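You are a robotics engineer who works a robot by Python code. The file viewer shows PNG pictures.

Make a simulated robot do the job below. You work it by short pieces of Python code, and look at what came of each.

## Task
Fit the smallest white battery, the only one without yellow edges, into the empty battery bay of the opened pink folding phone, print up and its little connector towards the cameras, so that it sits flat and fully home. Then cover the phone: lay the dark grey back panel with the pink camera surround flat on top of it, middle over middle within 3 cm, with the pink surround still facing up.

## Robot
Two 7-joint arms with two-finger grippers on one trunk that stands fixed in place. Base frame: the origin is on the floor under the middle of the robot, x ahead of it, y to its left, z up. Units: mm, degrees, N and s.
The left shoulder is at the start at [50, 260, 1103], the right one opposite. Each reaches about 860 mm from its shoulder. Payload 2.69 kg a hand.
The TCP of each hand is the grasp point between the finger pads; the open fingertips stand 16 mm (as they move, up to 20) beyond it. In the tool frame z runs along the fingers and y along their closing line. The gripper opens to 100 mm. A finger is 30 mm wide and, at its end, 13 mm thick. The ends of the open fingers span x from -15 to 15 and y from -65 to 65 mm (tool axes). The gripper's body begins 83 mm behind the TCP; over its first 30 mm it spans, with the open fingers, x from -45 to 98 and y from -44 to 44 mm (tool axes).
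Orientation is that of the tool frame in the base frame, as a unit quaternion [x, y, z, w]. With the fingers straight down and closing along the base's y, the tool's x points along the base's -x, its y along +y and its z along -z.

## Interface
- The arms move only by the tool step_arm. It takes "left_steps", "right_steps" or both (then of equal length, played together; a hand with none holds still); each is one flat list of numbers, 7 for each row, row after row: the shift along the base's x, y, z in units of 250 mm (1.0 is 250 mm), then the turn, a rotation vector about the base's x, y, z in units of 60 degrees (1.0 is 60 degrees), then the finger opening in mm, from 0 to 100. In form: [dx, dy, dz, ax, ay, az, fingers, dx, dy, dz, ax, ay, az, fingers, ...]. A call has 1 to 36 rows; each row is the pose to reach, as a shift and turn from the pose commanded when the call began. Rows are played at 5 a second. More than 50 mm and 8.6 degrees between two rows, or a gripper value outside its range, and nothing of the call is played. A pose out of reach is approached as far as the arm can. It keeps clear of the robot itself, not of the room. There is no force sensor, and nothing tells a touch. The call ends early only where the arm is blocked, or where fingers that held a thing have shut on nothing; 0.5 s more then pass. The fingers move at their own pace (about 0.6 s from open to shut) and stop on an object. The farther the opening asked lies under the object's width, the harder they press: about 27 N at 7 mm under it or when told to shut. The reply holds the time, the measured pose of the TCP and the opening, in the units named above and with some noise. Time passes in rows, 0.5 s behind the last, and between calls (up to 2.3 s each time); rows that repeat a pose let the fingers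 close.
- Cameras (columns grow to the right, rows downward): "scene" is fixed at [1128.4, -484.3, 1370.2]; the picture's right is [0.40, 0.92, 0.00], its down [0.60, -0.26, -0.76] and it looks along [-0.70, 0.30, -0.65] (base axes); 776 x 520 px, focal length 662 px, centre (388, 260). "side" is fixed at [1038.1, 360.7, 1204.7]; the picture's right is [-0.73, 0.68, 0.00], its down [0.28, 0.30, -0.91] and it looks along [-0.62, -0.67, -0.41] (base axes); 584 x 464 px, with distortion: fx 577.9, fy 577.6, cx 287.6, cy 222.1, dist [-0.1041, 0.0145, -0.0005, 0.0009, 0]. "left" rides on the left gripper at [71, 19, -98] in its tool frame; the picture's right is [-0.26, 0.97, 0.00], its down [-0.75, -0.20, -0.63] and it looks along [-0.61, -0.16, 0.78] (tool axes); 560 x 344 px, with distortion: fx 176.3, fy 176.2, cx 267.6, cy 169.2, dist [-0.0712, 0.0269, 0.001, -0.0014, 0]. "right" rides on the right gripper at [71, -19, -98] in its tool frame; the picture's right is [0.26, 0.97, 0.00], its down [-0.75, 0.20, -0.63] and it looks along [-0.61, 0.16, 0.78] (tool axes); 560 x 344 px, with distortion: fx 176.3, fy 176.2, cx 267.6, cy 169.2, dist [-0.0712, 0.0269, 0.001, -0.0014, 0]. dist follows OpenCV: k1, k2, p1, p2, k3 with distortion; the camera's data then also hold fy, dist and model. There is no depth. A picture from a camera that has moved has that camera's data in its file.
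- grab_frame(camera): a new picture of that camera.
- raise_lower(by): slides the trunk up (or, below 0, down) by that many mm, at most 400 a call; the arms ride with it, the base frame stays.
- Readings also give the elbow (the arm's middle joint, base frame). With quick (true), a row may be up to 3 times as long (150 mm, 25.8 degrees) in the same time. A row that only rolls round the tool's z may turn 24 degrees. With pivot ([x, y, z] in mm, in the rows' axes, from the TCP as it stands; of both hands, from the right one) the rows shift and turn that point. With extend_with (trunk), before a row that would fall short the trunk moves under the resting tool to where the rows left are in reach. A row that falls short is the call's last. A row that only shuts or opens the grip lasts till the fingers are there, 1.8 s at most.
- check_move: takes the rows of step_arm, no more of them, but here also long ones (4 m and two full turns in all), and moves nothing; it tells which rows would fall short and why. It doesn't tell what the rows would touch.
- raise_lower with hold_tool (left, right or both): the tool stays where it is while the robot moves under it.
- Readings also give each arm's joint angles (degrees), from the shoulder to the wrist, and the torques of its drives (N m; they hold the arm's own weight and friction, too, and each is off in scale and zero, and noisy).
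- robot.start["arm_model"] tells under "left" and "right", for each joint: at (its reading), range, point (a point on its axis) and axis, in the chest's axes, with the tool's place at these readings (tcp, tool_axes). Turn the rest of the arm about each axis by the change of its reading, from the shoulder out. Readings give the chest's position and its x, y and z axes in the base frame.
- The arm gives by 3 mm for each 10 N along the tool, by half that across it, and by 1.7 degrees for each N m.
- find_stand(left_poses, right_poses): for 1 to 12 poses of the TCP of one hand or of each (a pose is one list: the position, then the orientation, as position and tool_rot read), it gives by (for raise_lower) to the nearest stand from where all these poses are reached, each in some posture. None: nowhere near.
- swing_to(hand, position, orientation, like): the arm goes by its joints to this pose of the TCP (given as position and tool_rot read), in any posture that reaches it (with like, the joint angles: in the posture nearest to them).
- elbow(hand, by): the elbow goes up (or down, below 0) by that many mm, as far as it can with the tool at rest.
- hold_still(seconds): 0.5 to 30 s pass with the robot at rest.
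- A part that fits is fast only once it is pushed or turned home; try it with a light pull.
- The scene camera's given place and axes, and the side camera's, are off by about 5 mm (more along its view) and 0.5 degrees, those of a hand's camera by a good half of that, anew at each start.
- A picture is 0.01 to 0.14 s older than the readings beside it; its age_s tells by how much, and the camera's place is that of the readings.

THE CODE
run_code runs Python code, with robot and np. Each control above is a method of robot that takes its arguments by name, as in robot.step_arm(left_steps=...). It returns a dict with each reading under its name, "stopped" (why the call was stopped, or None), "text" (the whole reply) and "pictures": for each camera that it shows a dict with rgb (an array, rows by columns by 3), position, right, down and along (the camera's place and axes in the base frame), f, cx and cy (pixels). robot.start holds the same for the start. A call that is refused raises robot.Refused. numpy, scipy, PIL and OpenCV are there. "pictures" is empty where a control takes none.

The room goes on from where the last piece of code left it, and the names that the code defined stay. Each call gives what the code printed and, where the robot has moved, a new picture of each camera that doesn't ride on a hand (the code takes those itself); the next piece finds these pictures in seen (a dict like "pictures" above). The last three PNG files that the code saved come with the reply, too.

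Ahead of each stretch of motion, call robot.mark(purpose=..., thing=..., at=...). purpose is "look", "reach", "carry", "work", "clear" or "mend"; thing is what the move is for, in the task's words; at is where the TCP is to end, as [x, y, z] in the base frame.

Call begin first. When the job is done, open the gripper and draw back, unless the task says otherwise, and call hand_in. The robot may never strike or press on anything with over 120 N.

Request:
begin()

```text
The code runs in /workdir/runs/start0.
time_s: 0.0
left_position: [513.8, -8.6, 1027.9]
left_tool_rot: [-0.001, 1.0, 0.0, 0.001]
left_width: 100.0
left_joint angles: [102.7, 5.8, -85.3, 71.4, -79.8, 99.6, -113.1]
left_joint torques: [18.23, 1.18, 7.67, -0.9, 0.12, -0.09, 0.1]
left_elbow: [374.9, 273.3, 1176.7]
right_position: [442.9, -428.2, 1069.1]
right_tool_rot: [0.0, 1.0, 0.0, 0.0]
right_width: 99.8
right_joint angles: [-22.9, 123.3, 29.5, 97.0, -59.6, 88.8, -158.2]
right_joint torques: [10.27, 11.44, 6.49, -2.3, -0.14, 0.12, -0.02]
right_elbow: [138.5, -530.4, 1269.8]
trunk travel left (down, up): [-161.0, 162.0]
chest position: [-0.2, -0.7, 1103.5]
chest axes: [[1.0, -0.0002, 0.0], [0.0002, 1.0, 0.0], [0.0, 0.0, 1.0]]
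at 0 s; pictures: scene, side
```

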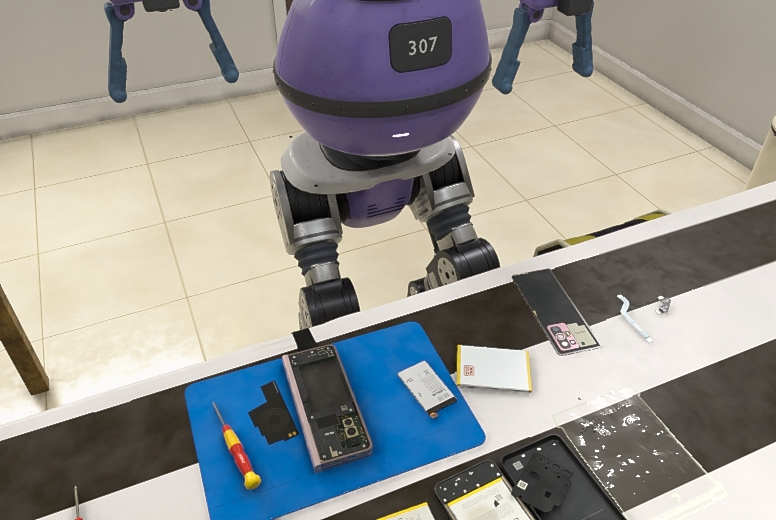

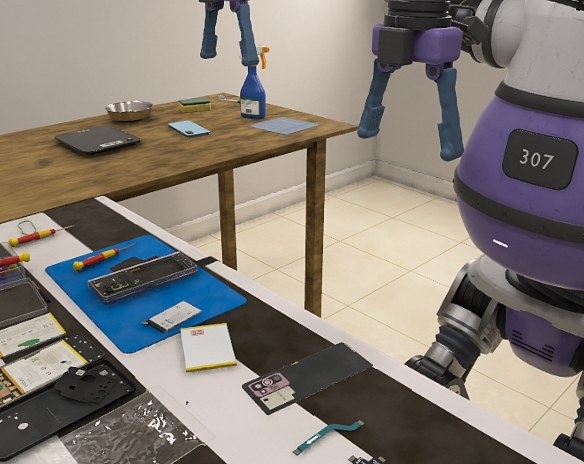

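```python
from PIL import Image
import cv2, json
print(robot.start.keys())
print(robot.start['arm_model'])
P0={}
for c in ['scene','side','left','right']:
    r=robot.grab_frame(camera=c)
    p=r['pictures'][c]; P0[c]=p
    print(c,{k:v for k,v in p.items() if k!='rgb'})
    Image.fromarray(p['rgb']).save(f'p0_{c}.png')
def crop(p,x0,y0,x1,y1,s,name,grid=None):
    im=p['rgb'] if isinstance(p,dict) else p
    im=cv2.resize(im[y0:y1,x0:x1],None,fx=s,fy=s,interpolation=cv2.INTER_CUBIC)
    Image.fromarray(im).save(name)
crop(P0['scene'],260,310,480,490,5,'a.png')
crop(P0['side'],70,230,270,380,5,'b.png')
Image.fromarray(cv2.resize(np.vstack([P0['left']['rgb'],P0['right']['rgb']]),None,fx=2,fy=2,interpolation=cv2.INTER_CUBIC)).save('c.png')
```

```text
dict_keys(['stopped', 'text', 'time_s', 'left_position', 'left_tool_rot', 'left_width', 'left_joint angles', 'left_joint torques', 'left_elbow', 'right_position', 'right_tool_rot', 'right_width', 'right_joint angles', 'right_joint torques', 'right_elbow', 'trunk travel left (down, up)', 'chest position', 'chest axes', 'pictures', 'arm_model'])
{'left': {'at': [102.67, 5.82, -85.34, 71.36, -79.8, 99.55, -113.08], 'range': [[-66.0, 170.0], [-23.0, 147.0], [-147.0, 147.0], [2.0, 144.0], [-164.0, 164.0], [-115.0, 115.0], [-172.0, 172.0]], 'point': [[50.0, 191.4, 0.0], [50.0, 260.0, 0.0], [146.1, 270.0, 21.6], [371.9, 273.6, 74.0], [429.4, 189.0, 94.5], [513.6, -8.4, 130.6], [513.6, -8.4, 75.6]], 'axis': [[0.0, -1.0, 0.0], [-0.2193, 0.0, 0.9757], [-0.9706, -0.1014, -0.2182], [0.2266, -0.0808, -0.9706], [-0.3868, 0.9072, -0.1658], [0.9199, 0.3922, -0.0002], [0.0002, 0.0, 1.0]], 'slides': [False, False, False, False, False, False, False], 'tcp': [513.5, -8.4, -74.4], 'tool_axes': [[-1.0, -0.0002, 0.0002], [-0.0002, 1.0, 0.0], [-0.0002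, 0.0, -1.0]]}, 'right': {'at': [-22.88, 123.26, 29.52, 96.97, -59.58, 88.82, -158.22], 'range': [[-66.0, 170.0], [-23.0, 147.0], [-147.0, 147.0], [2.0, 144.0], [-164.0, 164.0], [-115.0, 115.0], [-172.0, 172.0]], 'point': [[50.0, -191.4, 0.0], [50.0, -260.0, 0.0], [71.1, -342.8, 50.0], [139.6, -530.6, 167.6], [241.3, -508.6, 175.6], [443.4, -428.2, 171.2], [443.5, -428.2, 116.2]], 'axis': [[0.0, -1.0, 0.0], [-0.9213, 0.0, 0.3888], [0.2132, -0.8362, 0.5052], [-0.171, 0.4772, 0.862], [0.9289, 0.3697, -0.0203], [-0.3697, 0.9291, -0.0004], [0.0004, -0.0003, -1.0]], 'slides': [False, False, False, False, False, False, False], 'tcp': [443.5, -428.3, -33.8], 'tool_axes': [[-1.0, 0.0015, -0.0004], [0.0015, 1.0, -0.0003], [0.0004, -0.0003, -1.0]]}}
scene {'position': array([1128.4, -484.3, 1370.2]), 'right': array([0.4009, 0.9161, 0.    ]), 'down': array([ 0.5962, -0.2609, -0.7592]), 'along': array([-0.6956,  0.3044, -0.6508]), 'f': 661.6, 'cx': 388.0, 'cy': 260.0, 'age_s': 0.102}
side {'position': array([1038.1,  360.7, 1204.7]), 'right': array([-0.7307,  0.6827,  0.    ]), 'down': array([ 0.2798,  0.2995, -0.9121]), 'along': array([-0.6227, -0.6665, -0.4099]), 'f': 577.9, 'cx': 287.6, 'cy': 222.1, 'fy': 577.6, 'dist': array([-0.1041,  0.0145, -0.0005,  0.0009,  0.    ]), 'model': 'radial', 'age_s': 0.124}
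left {'position': array([ 442.4,   10.1, 1126.5]), 'right': array([2.569e-01, 9.665e-01, 6.000e-04]), 'down': array([ 0.75  , -0.1998,  0.6305]), 'along': array([ 0.6094, -0.1616, -0.7762]), 'f': 176.3, 'cx': 267.6, 'cy': 169.2, 'fy': 176.2, 'dist': array([-0.0712,  0.0269,  0.001 , -0.0014,  0.    ]), 'model': 'radial', 'age_s': 0.109}
right {'position': array([ 373. , -446.6, 1166.1]), 'right': array([-2.553e-01,  9.669e-01,  5.000e-04]), 'down': array([0.7507, 0.1979, 0.6303]), 'along': array([ 0.6094,  0.1613, -0.7764]), 'f': 176.3, 'cx': 267.6, 'cy': 169.2, 'fy': 176.2, 'dist': array([-0.0712,  0.0269,  0.001 , -0.0014,  0.    ]), 'model': 'radial', 'age_s': 0.126}
at 0 s; pictures: a.png, b.png, c.png
```

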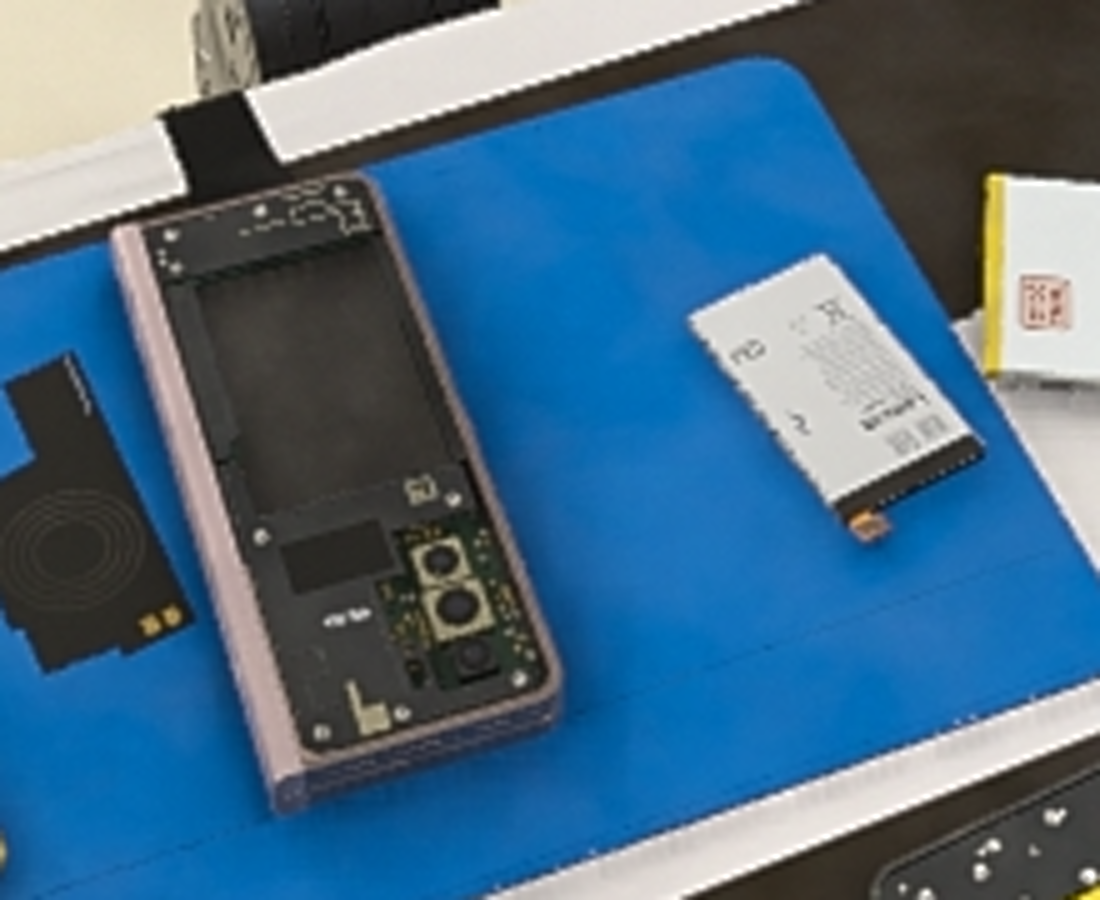

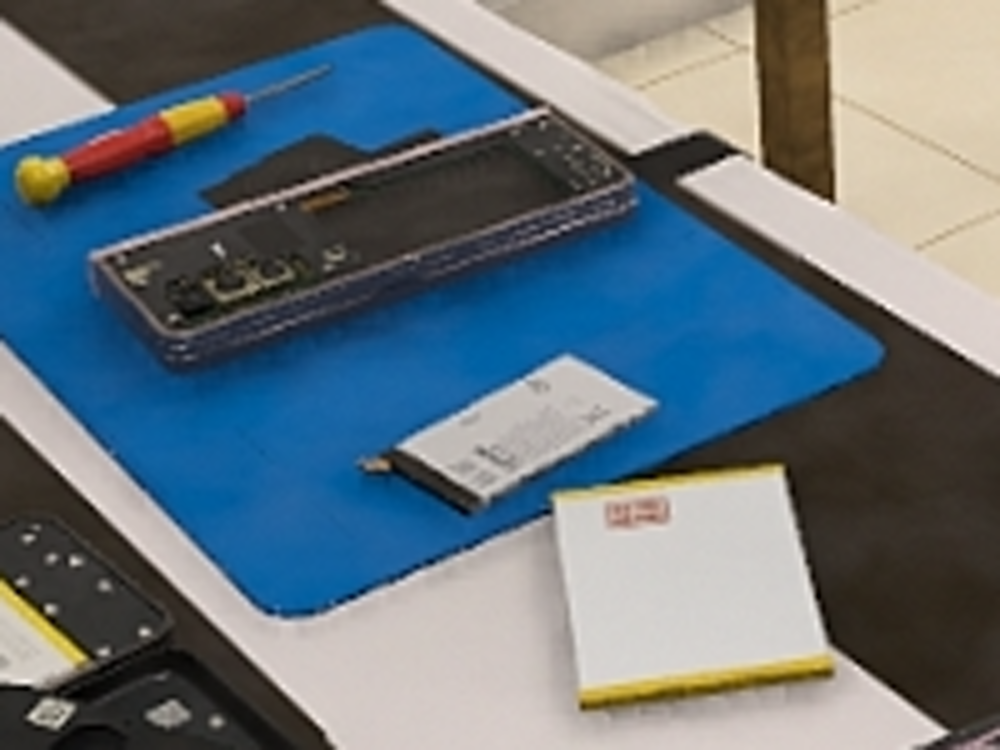

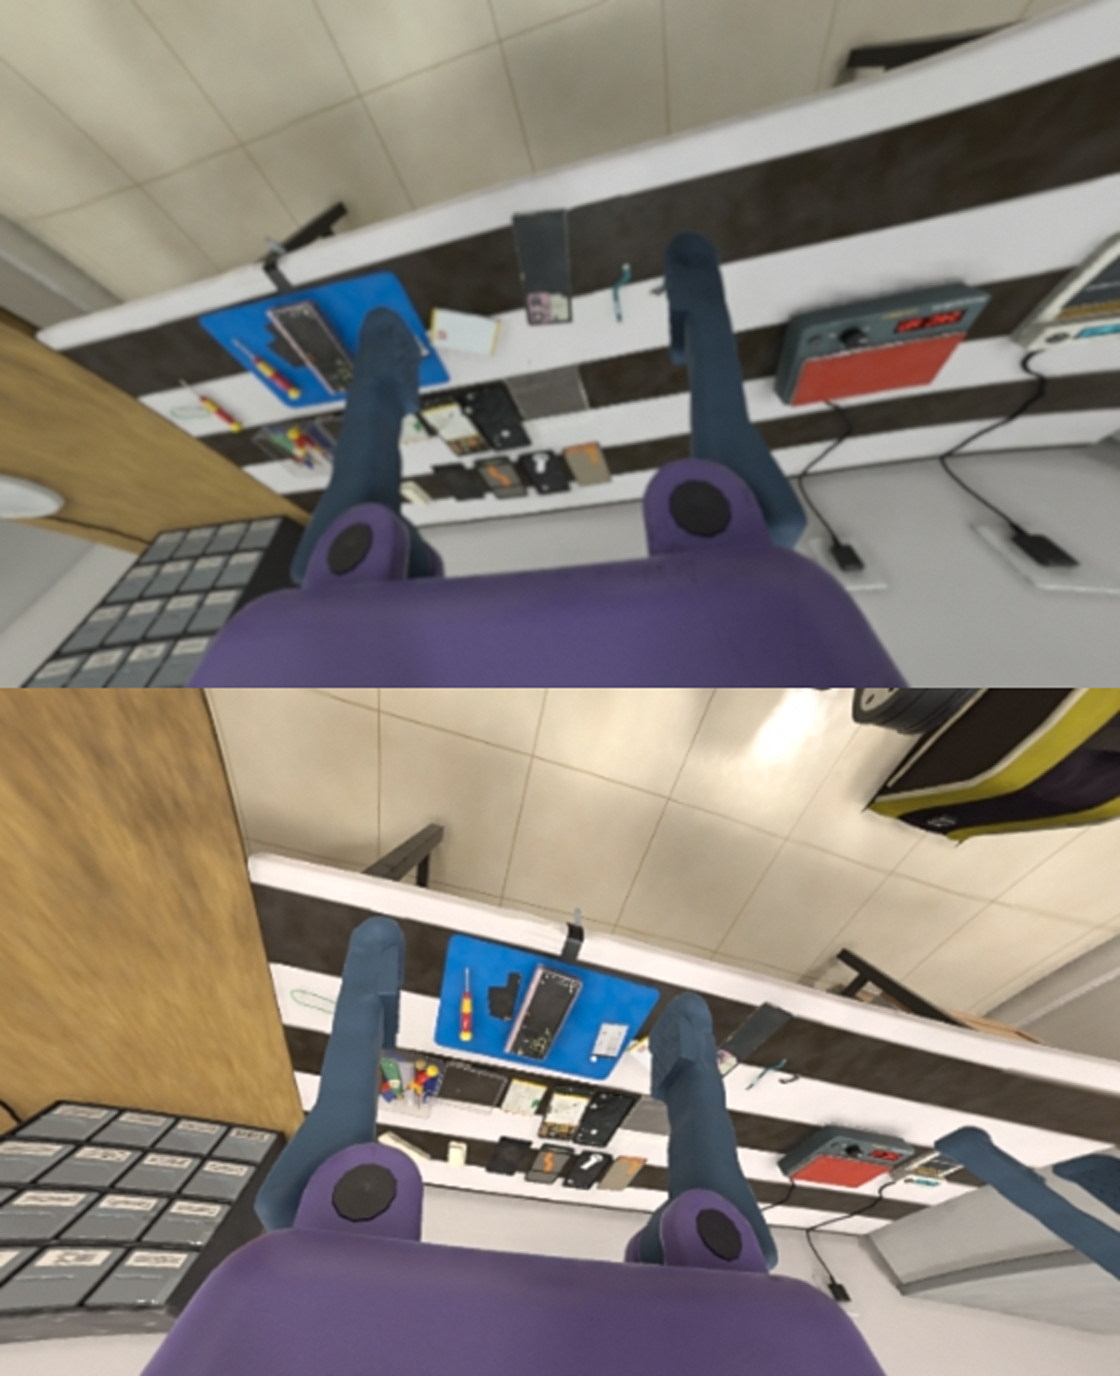

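```python
from scipy.spatial.transform import Rotation as Rot
from scipy.optimize import least_squares
def avg(c,n=8):
    ims=[];ps=[]
    for i in range(n):
        r=robot.grab_frame(camera=c); p=r['pictures'][c]; ims.append(p['rgb'].astype(np.float32)); ps.append(p)
    q=dict(p); q['f32']=np.mean(ims,0); q['rgb']=np.clip(q['f32']+.5,0,255).astype(np.uint8)
    for k in ['position','right','down','along']: q[k]=np.mean([x[k] for x in ps],0)
    return q
def Kd(p):
    K=np.array([[p['f'],0,p['cx']],[0,p.get('fy',p['f']),p['cy']],[0,0,1.]]); d=np.array(p.get('dist',np.zeros(5)),float)
    return K,d
def Rm(p):
    R=np.array([p['right'],p['down'],p['along']],float).T
    u,s,vt=np.linalg.svd(R); return u@vt
def ray(p,uv):
    K,d=Kd(p)
    n=cv2.undistortPointsIter(np.array(uv,float).reshape(-1,1,2),K,d,None,None,(3,100,1e-10)).reshape(-1,2)
    v=np.c_[n,np.ones(len(n))]@Rm(p).T
    v/=np.linalg.norm(v,axis=1)[:,None]
    return v[0] if np.ndim(uv)==1 else v
def proj(p,X):
    K,d=Kd(p); X=np.array(X,float)
    Xc=(X.reshape(-1,3)-p['position'])@Rm(p)
    x=Xc[:,0]/Xc[:,2]; y=Xc[:,1]/Xc[:,2]; r2=x*x+y*y
    k=1+d[0]*r2+d[1]*r2*r2+d[4]*r2**3
    xd=x*k+2*d[2]*x*y+d[3]*(r2+2*x*x); yd=y*k+d[2]*(r2+2*y*y)+2*d[3]*x*y
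    uv=np.c_[K[0,0]*xd+K[0,2],K[1,1]*yd+K[1,2]]
    return uv[0] if X.ndim==1 else uv
def onz(p,uv,z):
    v=ray(p,uv); t=(z-p['position'][2])/v[...,2]
    return p['position']+v*t[...,None]
def tri(obs):
    A=np.zeros((3,3));b=np.zeros(3)
    for p,uv in obs:
        v=ray(p,uv);M=np.eye(3)-np.outer(v,v);A+=M;b+=M@p['position']
    X=np.linalg.solve(A,b)
    return X,[np.round(proj(p,X)-uv,1) for p,uv in obs]
def ortho(p,x0,x1,y0,y1,z,s):
    # rows: x growing down; cols: y growing right
    xs=x0+(np.arange(int((x1-x0)*s)))/s; ys=y0+(np.arange(int((y1-y0)*s)))/s
    Y,X=np.meshgrid(ys,xs)
    uv=proj(p,np.c_[X.ravel(),Y.ravel(),np.full(X.size,z)]).astype(np.float32)
    return cv2.remap(p['rgb'],uv[:,0].reshape(X.shape),uv[:,1].reshape(X.shape),cv2.INTER_CUBIC)
np.set_printoptions(precision=2,suppress=True,linewidth=160)
A0={c:avg(c) for c in ['scene','side','left','right']}
sa=lambda x,y:np.array([260+(x+.5)/5-.5,310+(y+.5)/5-.5])
sb=lambda x,y:np.array([70+(x+.5)/5-.5,230+(y+.5)/5-.5])
for n,a,b in [('bat near-right',(688,316),(567,353)),('bat near-left',(823,254),(660,404)),('bat far-left w',(970,433),(487,500)),('bat far-right w',(832,505),(396,447)),('conn',(868,525),(376,464)),('screw',(519,679),(174,320)),('screw2',(321,732),(124,259)),('screw3',(453,498),(340,249)),('screw4',(261,536),(281,208)),('hinge',(113,230),(545,106))]:
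    print(n,*tri([(A0['scene'],sa(*a)),(A0['side'],sb(*b))]))
crop(A0['scene'],490,250,630,370,7,'a.png')
crop(A0['side'],230,325,390,425,7,'b.png')
crop(A0['scene'],270,335,390,480,8,'c.png')
```

```text
bat near-right [ 661.31 -268.7   755.11] [array([-0.6, -2.1]), array([-1.1,  1.4])]
bat near-left [ 655.7  -230.01  753.52] [array([-0.6, -2.1]), array([-1.1,  1.4])]
bat far-left w [ 718.14 -222.74  753.63] [array([-0.7, -2.1]), array([-1.2,  1.4])]
bat far-right w [ 723.64 -261.07  754.11] [array([-0.8, -2.3]), array([-1.3,  1.5])]
conn [ 732.55 -256.42  754.97] [array([-0.7, -2.2]), array([-1.3,  1.4])]
screw [ 745.96 -346.14  766.61] [array([-0.7, -2.1]), array([-1.1,  1.1])]
screw2 [ 741.13 -388.82  766.81] [array([-0.7, -2.3]), array([-1.1,  1.2])]
screw3 [ 694.96 -342.15  769.56] [array([-1.4, -4.8]), array([-2.4,  2.8])]
screw4 [ 689.61 -384.5   767.05] [array([-0.6, -2.1]), array([-1. ,  1.1])]
hinge [ 589.32 -388.33  765.98] [array([-0.6, -2.4]), array([-1.1,  1.4])]
at 0 s; pictures: a.png, b.png, c.png
```

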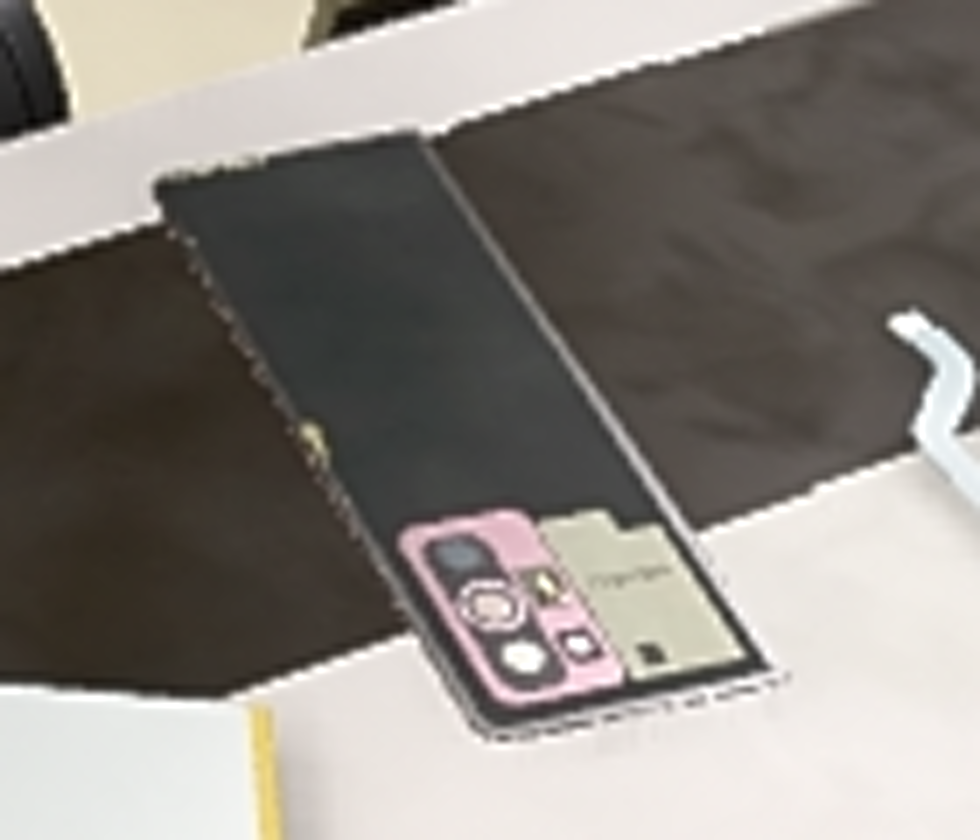

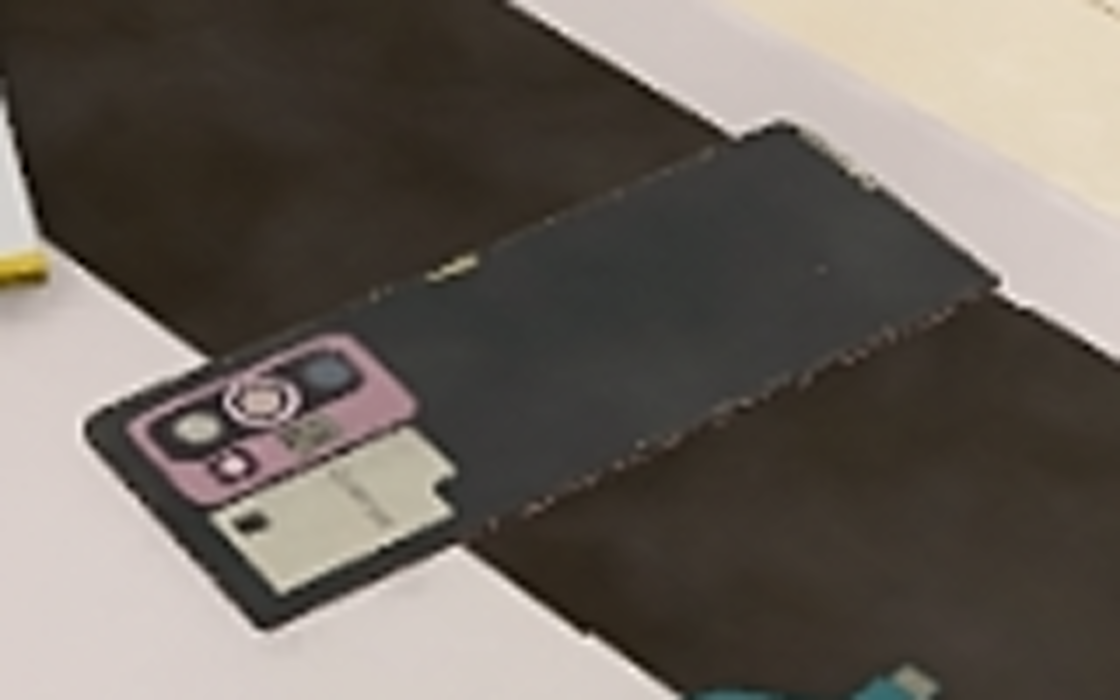

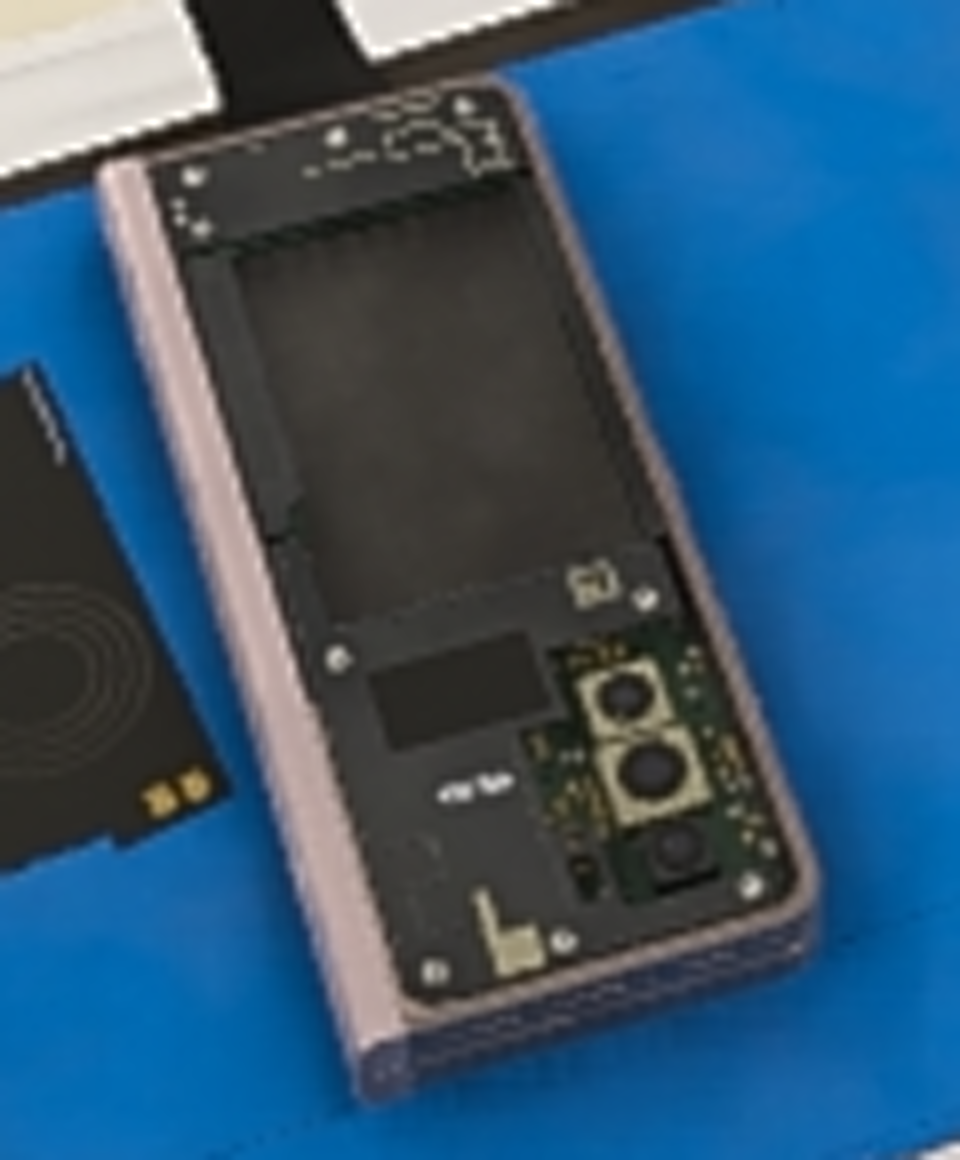

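```python
sa2=lambda x,y:np.array([490+(x+.5)/7-.5,250+(y+.5)/7-.5])
sb2=lambda x,y:np.array([230+(x+.5)/7-.5,325+(y+.5)/7-.5])
for n,a,b in [('p near-right',(151,183),(783,119)),('p near-left',(420,128),(1002,280)),('p far-left',(772,666),(265,630)),('lens1',(456,552),(326,370)),('lens2',(491,604),(262,399)),('lens3',(523,657),(197,428)),('qr',(651,654),(251,522)),('fl',(578,645),(233,465))]:
    print(n,*tri([(A0['scene'],sa2(*a)),(A0['side'],sb2(*b))]))
def orthog(p,x0,x1,y0,y1,z,s,g=10,gain=1):
    im=ortho(p,x0,x1,y0,y1,z,s)
    if gain!=1: im=(255*(im/255.)**(1/gain)).astype(np.uint8)
    im=np.ascontiguousarray(im)
    for x in range(int(np.ceil(x0/g))*g,int(x1),g):
        r=int(round((x-x0)*s)); cv2.line(im,(0,r),(8,r),(255,0,0),1); cv2.putText(im,str(x),(10,r+4),0,.35,(255,60,60),1)
        for y in range(int(np.ceil(y0/g))*g,int(y1),g):
            c=int(round((y-y0)*s)); cv2.circle(im,(c,r),1,(255,0,0),-1)
    for y in range(int(np.ceil(y0/g))*g,int(y1),g):
        c=int(round((y-y0)*s)); cv2.line(im,(c,0),(c,8),(255,0,0),1); cv2.putText(im,str(y),(c-15,20),0,.35,(255,60,60),1)
    return im
Image.fromarray(np.hstack([orthog(A0[c],575,765,-415,-315,766.5,6,gain=1.6) for c in ['scene','side']])).save('a.png')
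Image.fromarray(np.hstack([orthog(A0[c],640,750,-285,-205,754,8) for c in ['scene','side']])).save('b.png')
Image.fromarray(np.hstack([orthog(A0[c],540,740,-100,20,750,4,g=20,gain=1.4) for c in ['scene','side','left']])).save('c.png')
```

```text
p near-right [561.68 -47.87 749.58] [array([-0.5, -1.9]), array([-1.2,  1.7])]
p near-left [569.15  11.31 749.47] [array([-0.5, -1.9]), array([-1.2,  1.8])]
p far-left [719.11 -14.4  747.79] [array([-0.2, -0.5]), array([-0.4,  0.5])]
lens1 [673.35 -51.79 750.95] [array([-0.5, -1.6]), array([-1.1,  1.4])]
lens2 [686.64 -53.43 751.01] [array([-0.6, -1.7]), array([-1.2,  1.5])]
lens3 [699.47 -55.48 750.74] [array([-0.6, -1.8]), array([-1.2,  1.6])]
qr [707.12 -32.97 749.31] [array([-0.7, -1.8]), array([-1.3,  1.6])]
fl [700.9  -44.55 750.48] [array([-0.6, -1.7]), array([-1.2,  1.6])]
at 0 s; pictures: a.png, b.png, c.png
```

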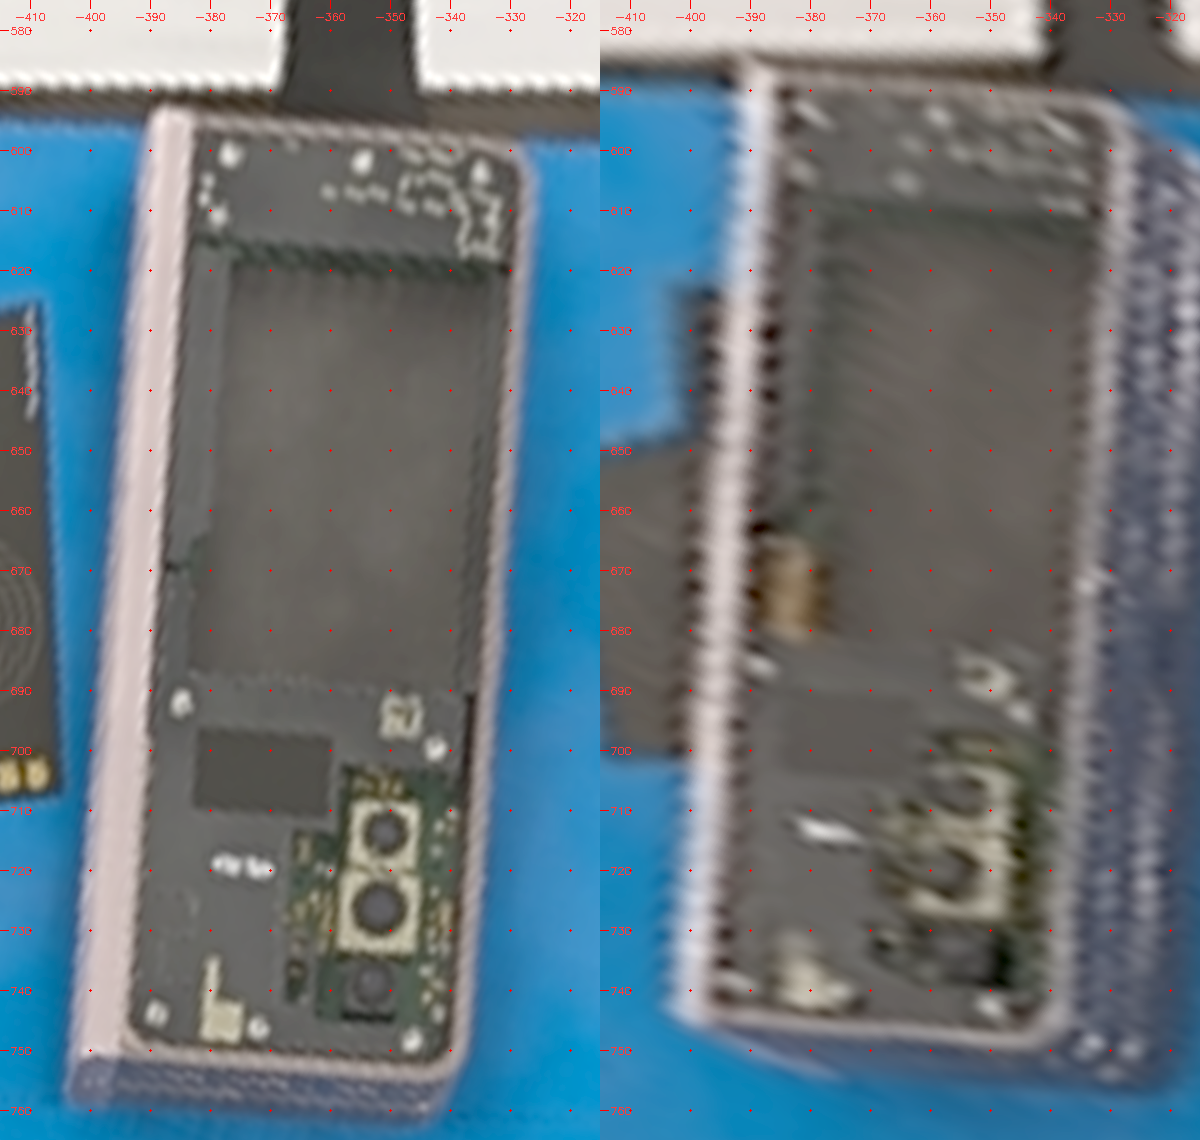

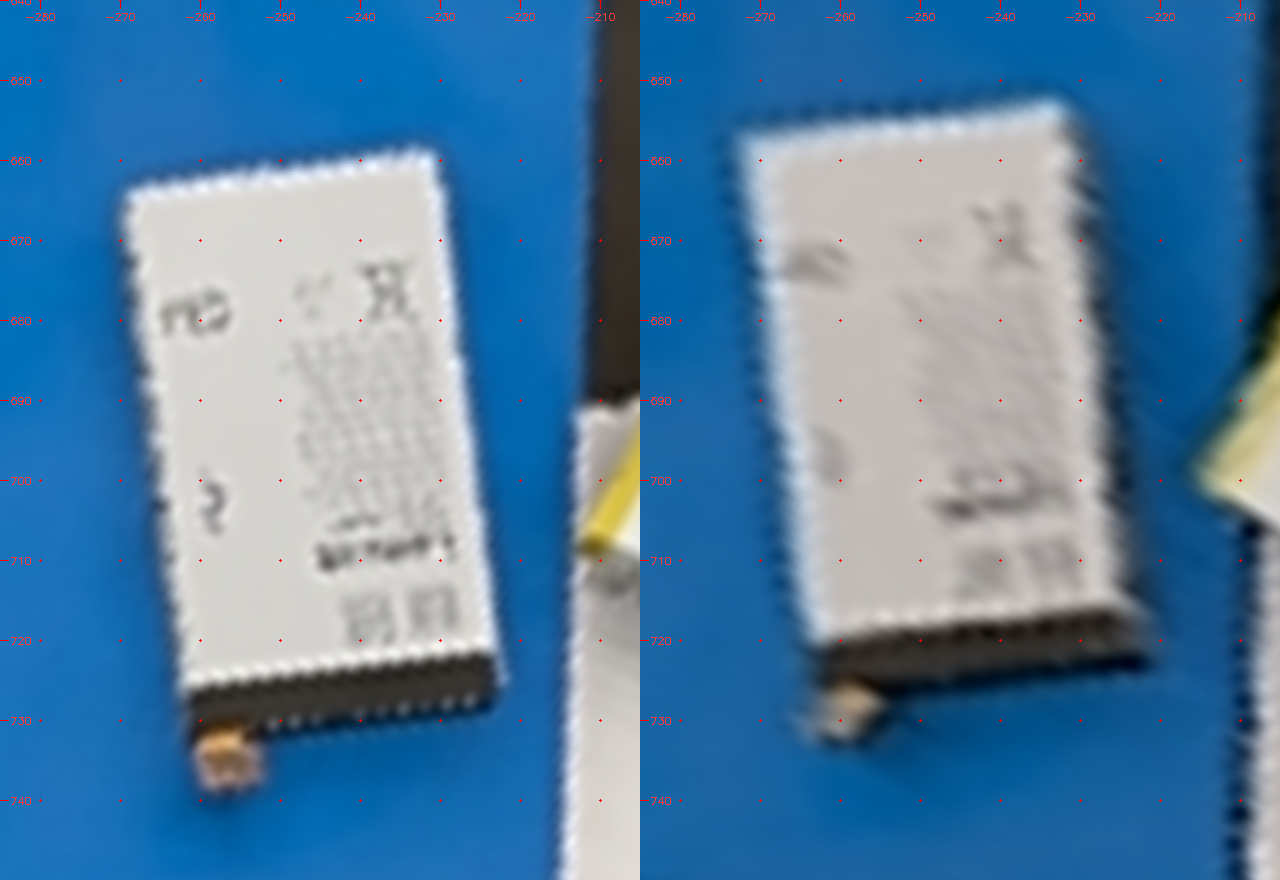

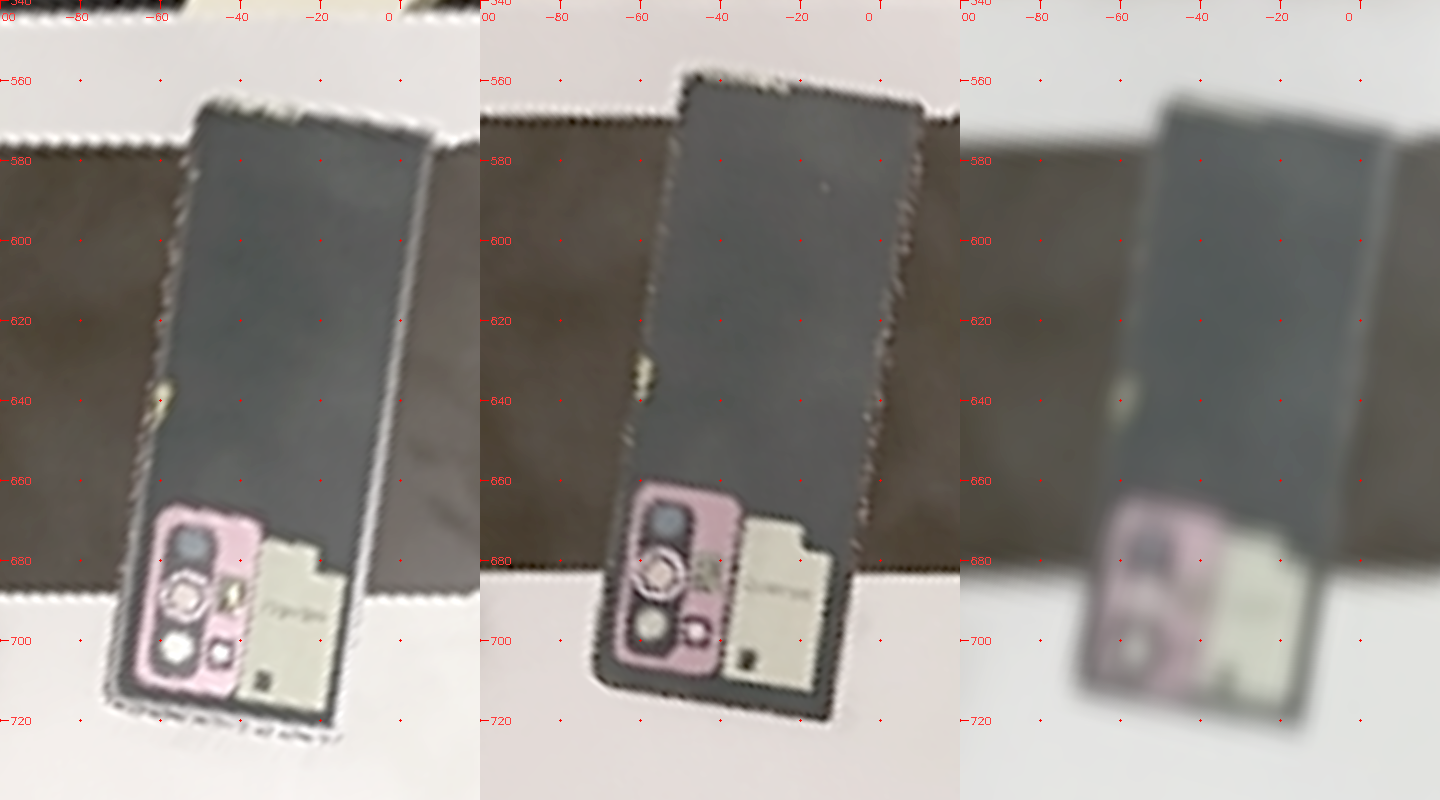

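```python
crop(A0['side'],340,10,480,170,7,'a.png')
crop(A0['scene'],90,0,260,115,7,'b.png')
crop(A0['scene'],480,0,610,105,8,'c.png')
```

```text
at 0 s; pictures: a.png, b.png, c.png
```

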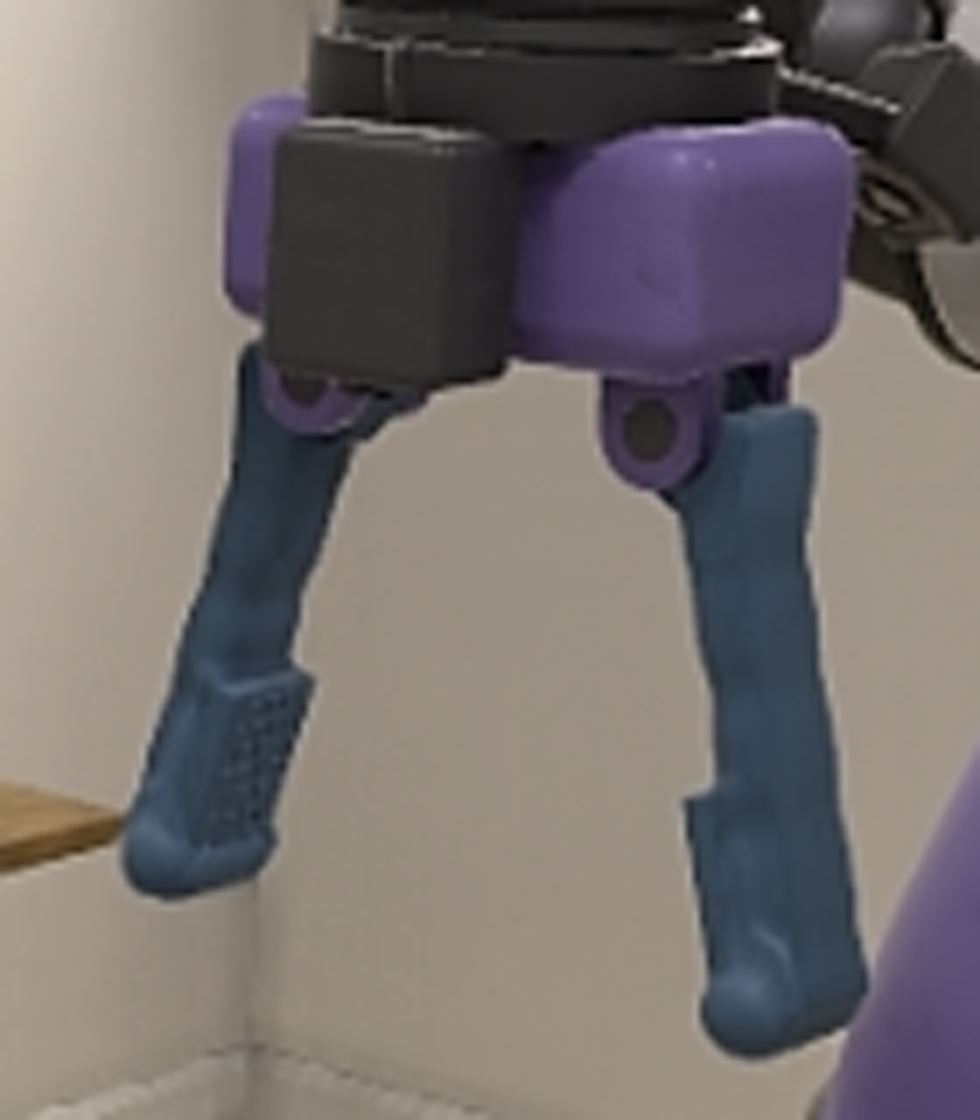

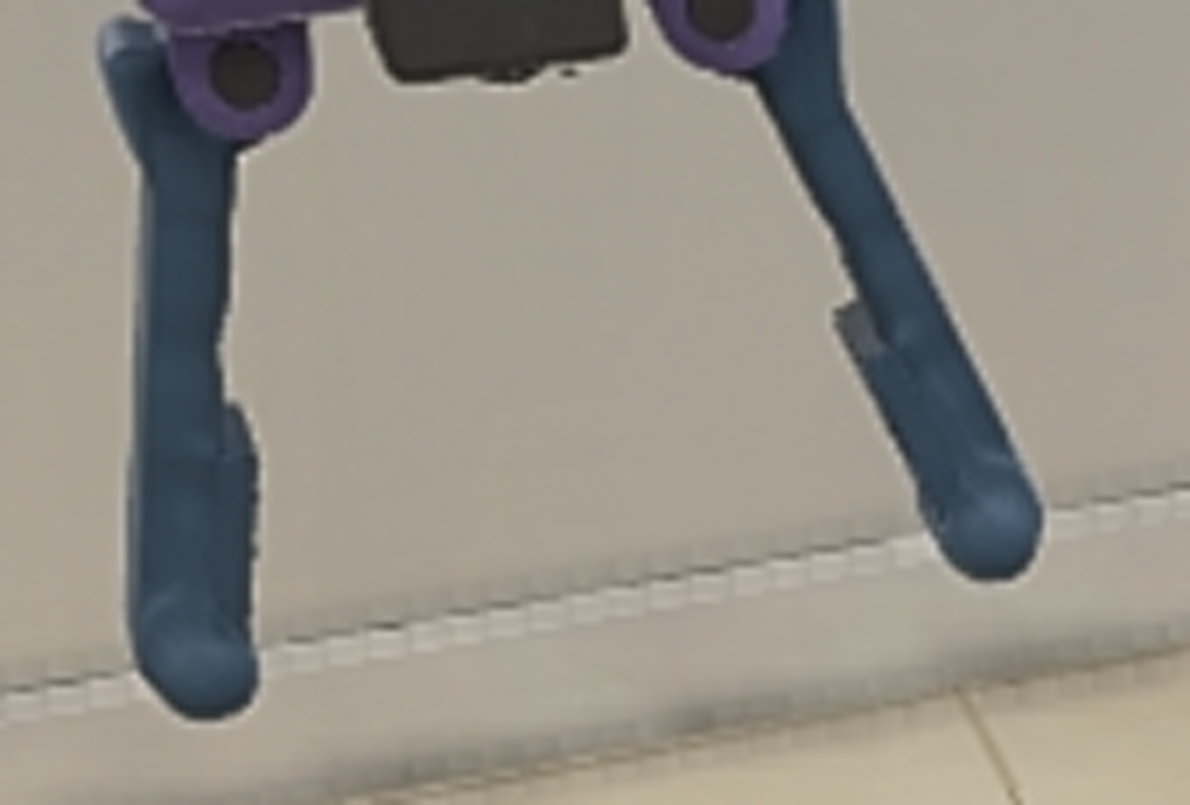

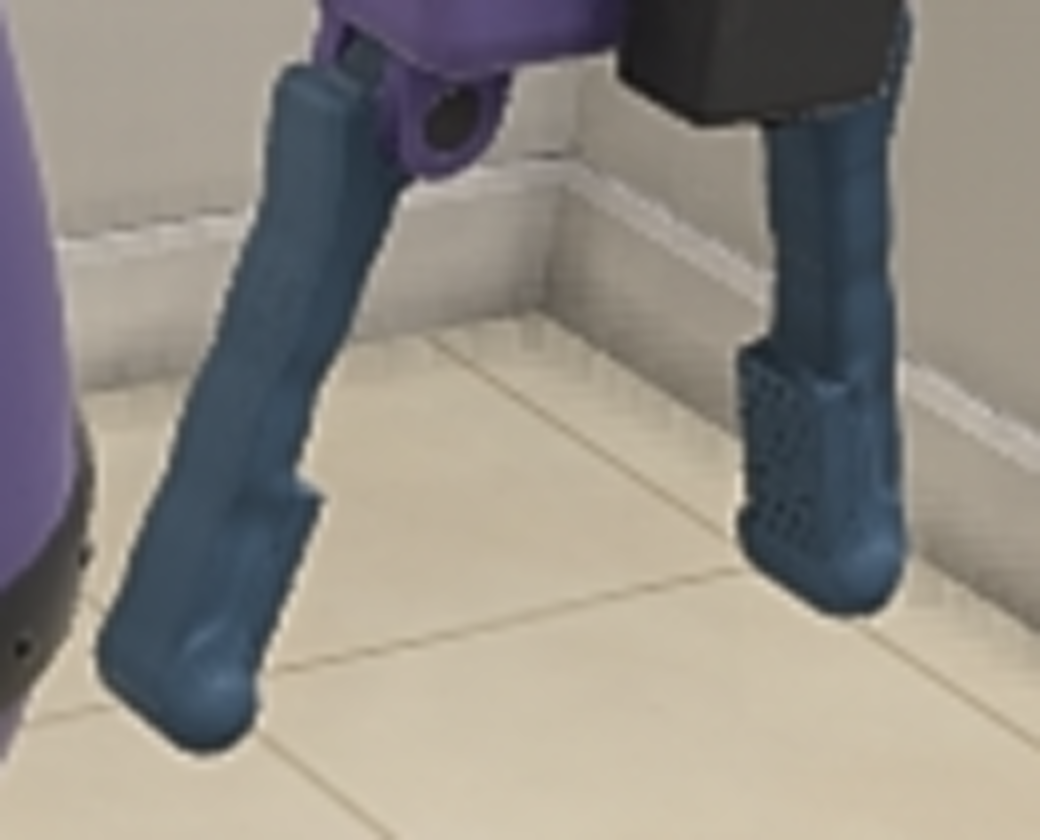

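```python
def gam(p,g): return (255*((p['f32'] if 'f32' in p else p['rgb'])/255.)**(1/g)).astype(np.uint8)
crop(gam(A0['right'],1.4),120,95,400,290,5,'a.png')
crop(gam(A0['left'],1.6),130,95,410,290,5,'b.png')
```

```text
at 0 s; pictures: a.png, b.png
```

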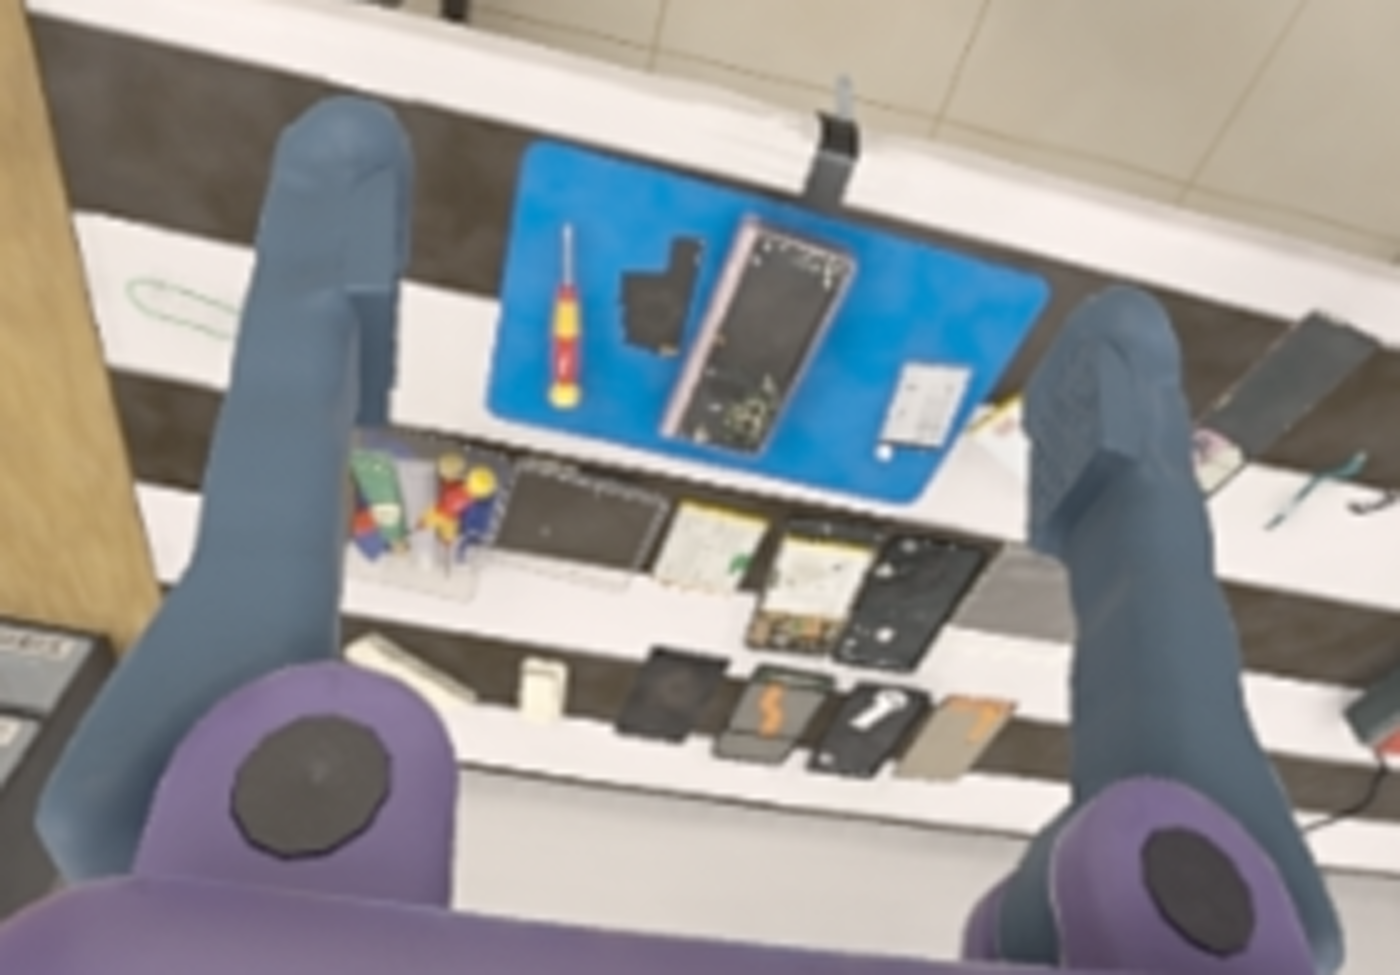

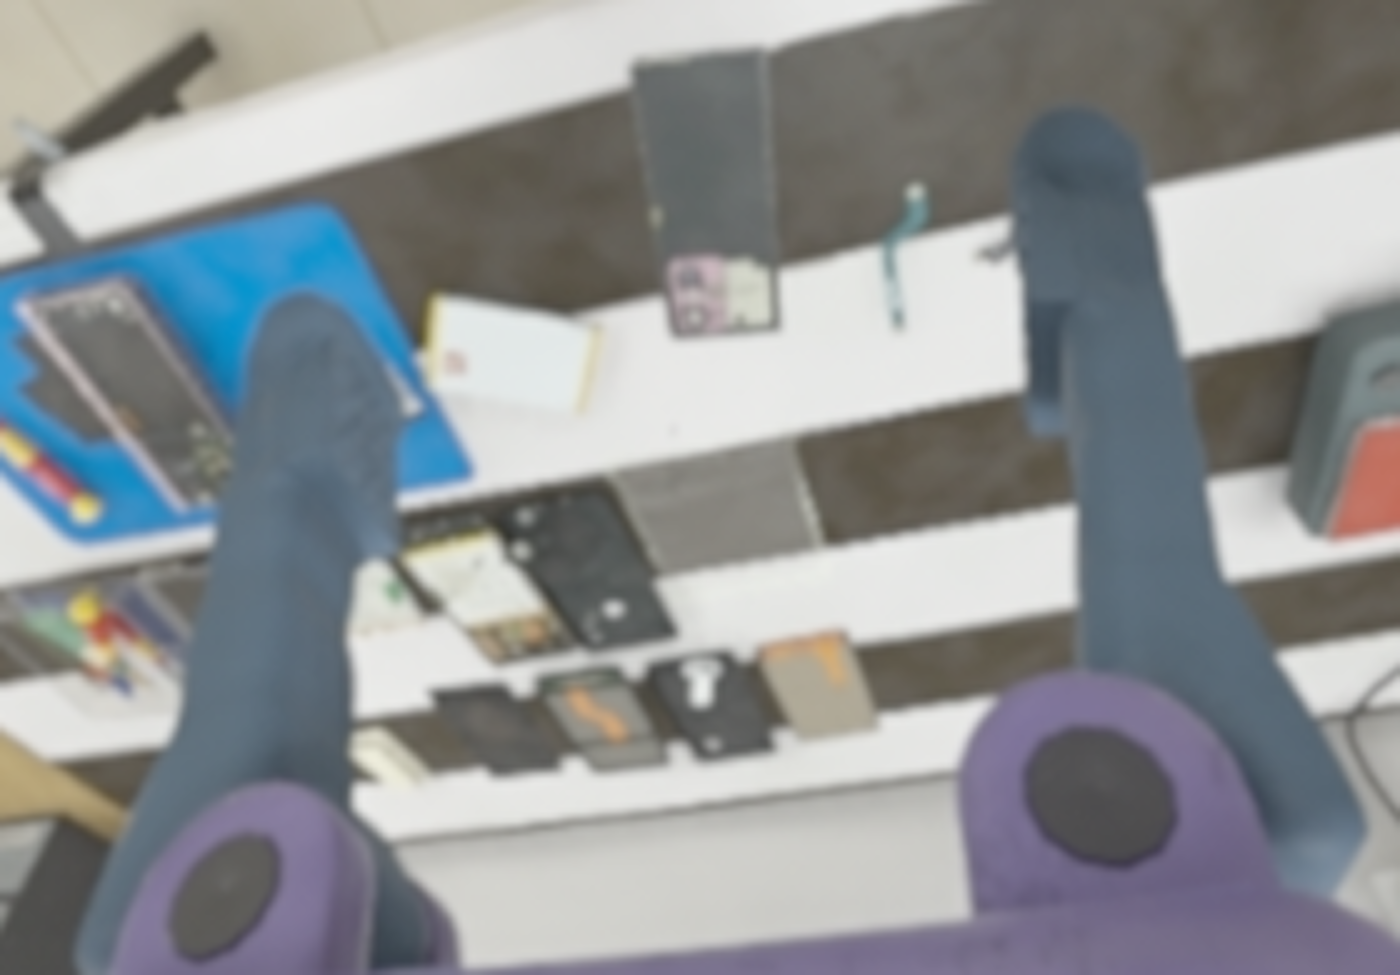

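```python
def cv(x0,y0,s): return lambda x,y:np.array([x0+(x+.5)/s-.5,y0+(y+.5)/s-.5])
f1=cv(340,10,7); f2=cv(480,0,8); f3=cv(90,0,7); fr=cv(120,95,5); fl=cv(130,95,5)
print('L +y tip(+x end)',*tri([(A0['side'],f1(750,1000)),(A0['scene'],f2(857,565))]))
print('L -y tip(+x end)',*tri([(A0['side'],f1(168,852)),(A0['scene'],f2(203,698))]))
print('L -y pivot',*tri([(A0['side'],f1(303,378)),(A0['scene'],f2(452,118))]))
def onx(p,uv,x):
    v=ray(p,uv); return p['position']+v*(x-p['position'][0])/v[0]
for n,uv,dx in [('tip-',(205,665),8),('tip+',(988,523),8),('piv-',(243,73),18),('piv+',(718,8),18),('edge',(1043,523),8),('edge',(990,581),8)]:
    print(n,onx(A0['scene'],f3(*uv),442.9+dx)-np.array([442.9,-428.2,1069.1]))
for n,uv,dx in [('piv-',(311,785),-18),('piv+',(1197,890),-18),('tip-',(345,160),-8),('tip+',(1125,343),-8)]:
    print(n,onx(A0['right'],fr(*uv),442.9+dx)-np.array([442.9,-428.2,1069.1]))
RD=Rot.from_quat([0,1,0,0])
def ori(yaw,tilt=0): return Rot.from_euler('z',yaw,degrees=True)*Rot.from_euler('y',-tilt,degrees=True)*RD
for name,poses in [('bat',[[693,-246,770,*ori(7).as_quat()]]),('bat2',[[683,-247,770,*ori(7).as_quat()]]),('all',[[685,-247,770,*ori(7).as_quat()],[685,-247,820,*ori(7).as_quat()],[645,-357,786,*ori(-4).as_quat()],[641,-31,768,*ori(-8).as_quat()],[672,-364,786,*ori(-4).as_quat()]])]:
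    r=robot.find_stand(right_poses=[list(map(float,p)) for p in poses]); print(name,r['text'])
```

```text
L +y tip(+x end) [ 518.98   49.38 1020.56] [array([-1.4,  3. ]), array([ 0.1, -2.9])]
L -y tip(+x end) [ 517.31  -66.36 1019.98] [array([-1.1,  2.4]), array([-0. , -2.8])]
L -y pivot [ 521.84  -39.94 1103.03] [array([-1. ,  2.7]), array([ 0.3, -2.9])]
tip- [  8.   -58.16  -8.8 ]
tip+ [ 8.   56.91 -8.35]
piv- [ 18.   -32.75  76.33]
piv+ [18.   30.17 76.09]
edge [ 8.   65.2  -9.89]
edge [  8.    55.77 -17.61]
piv- [-18.   -29.1   74.55]
piv+ [-18.    26.46  75.02]
tip- [ -8.   -55.88  -9.64]
tip+ [-8.   58.39 -8.09]
bat by: None
bat2 by: None
all by: None
at 0 s; pictures: scene, side
```

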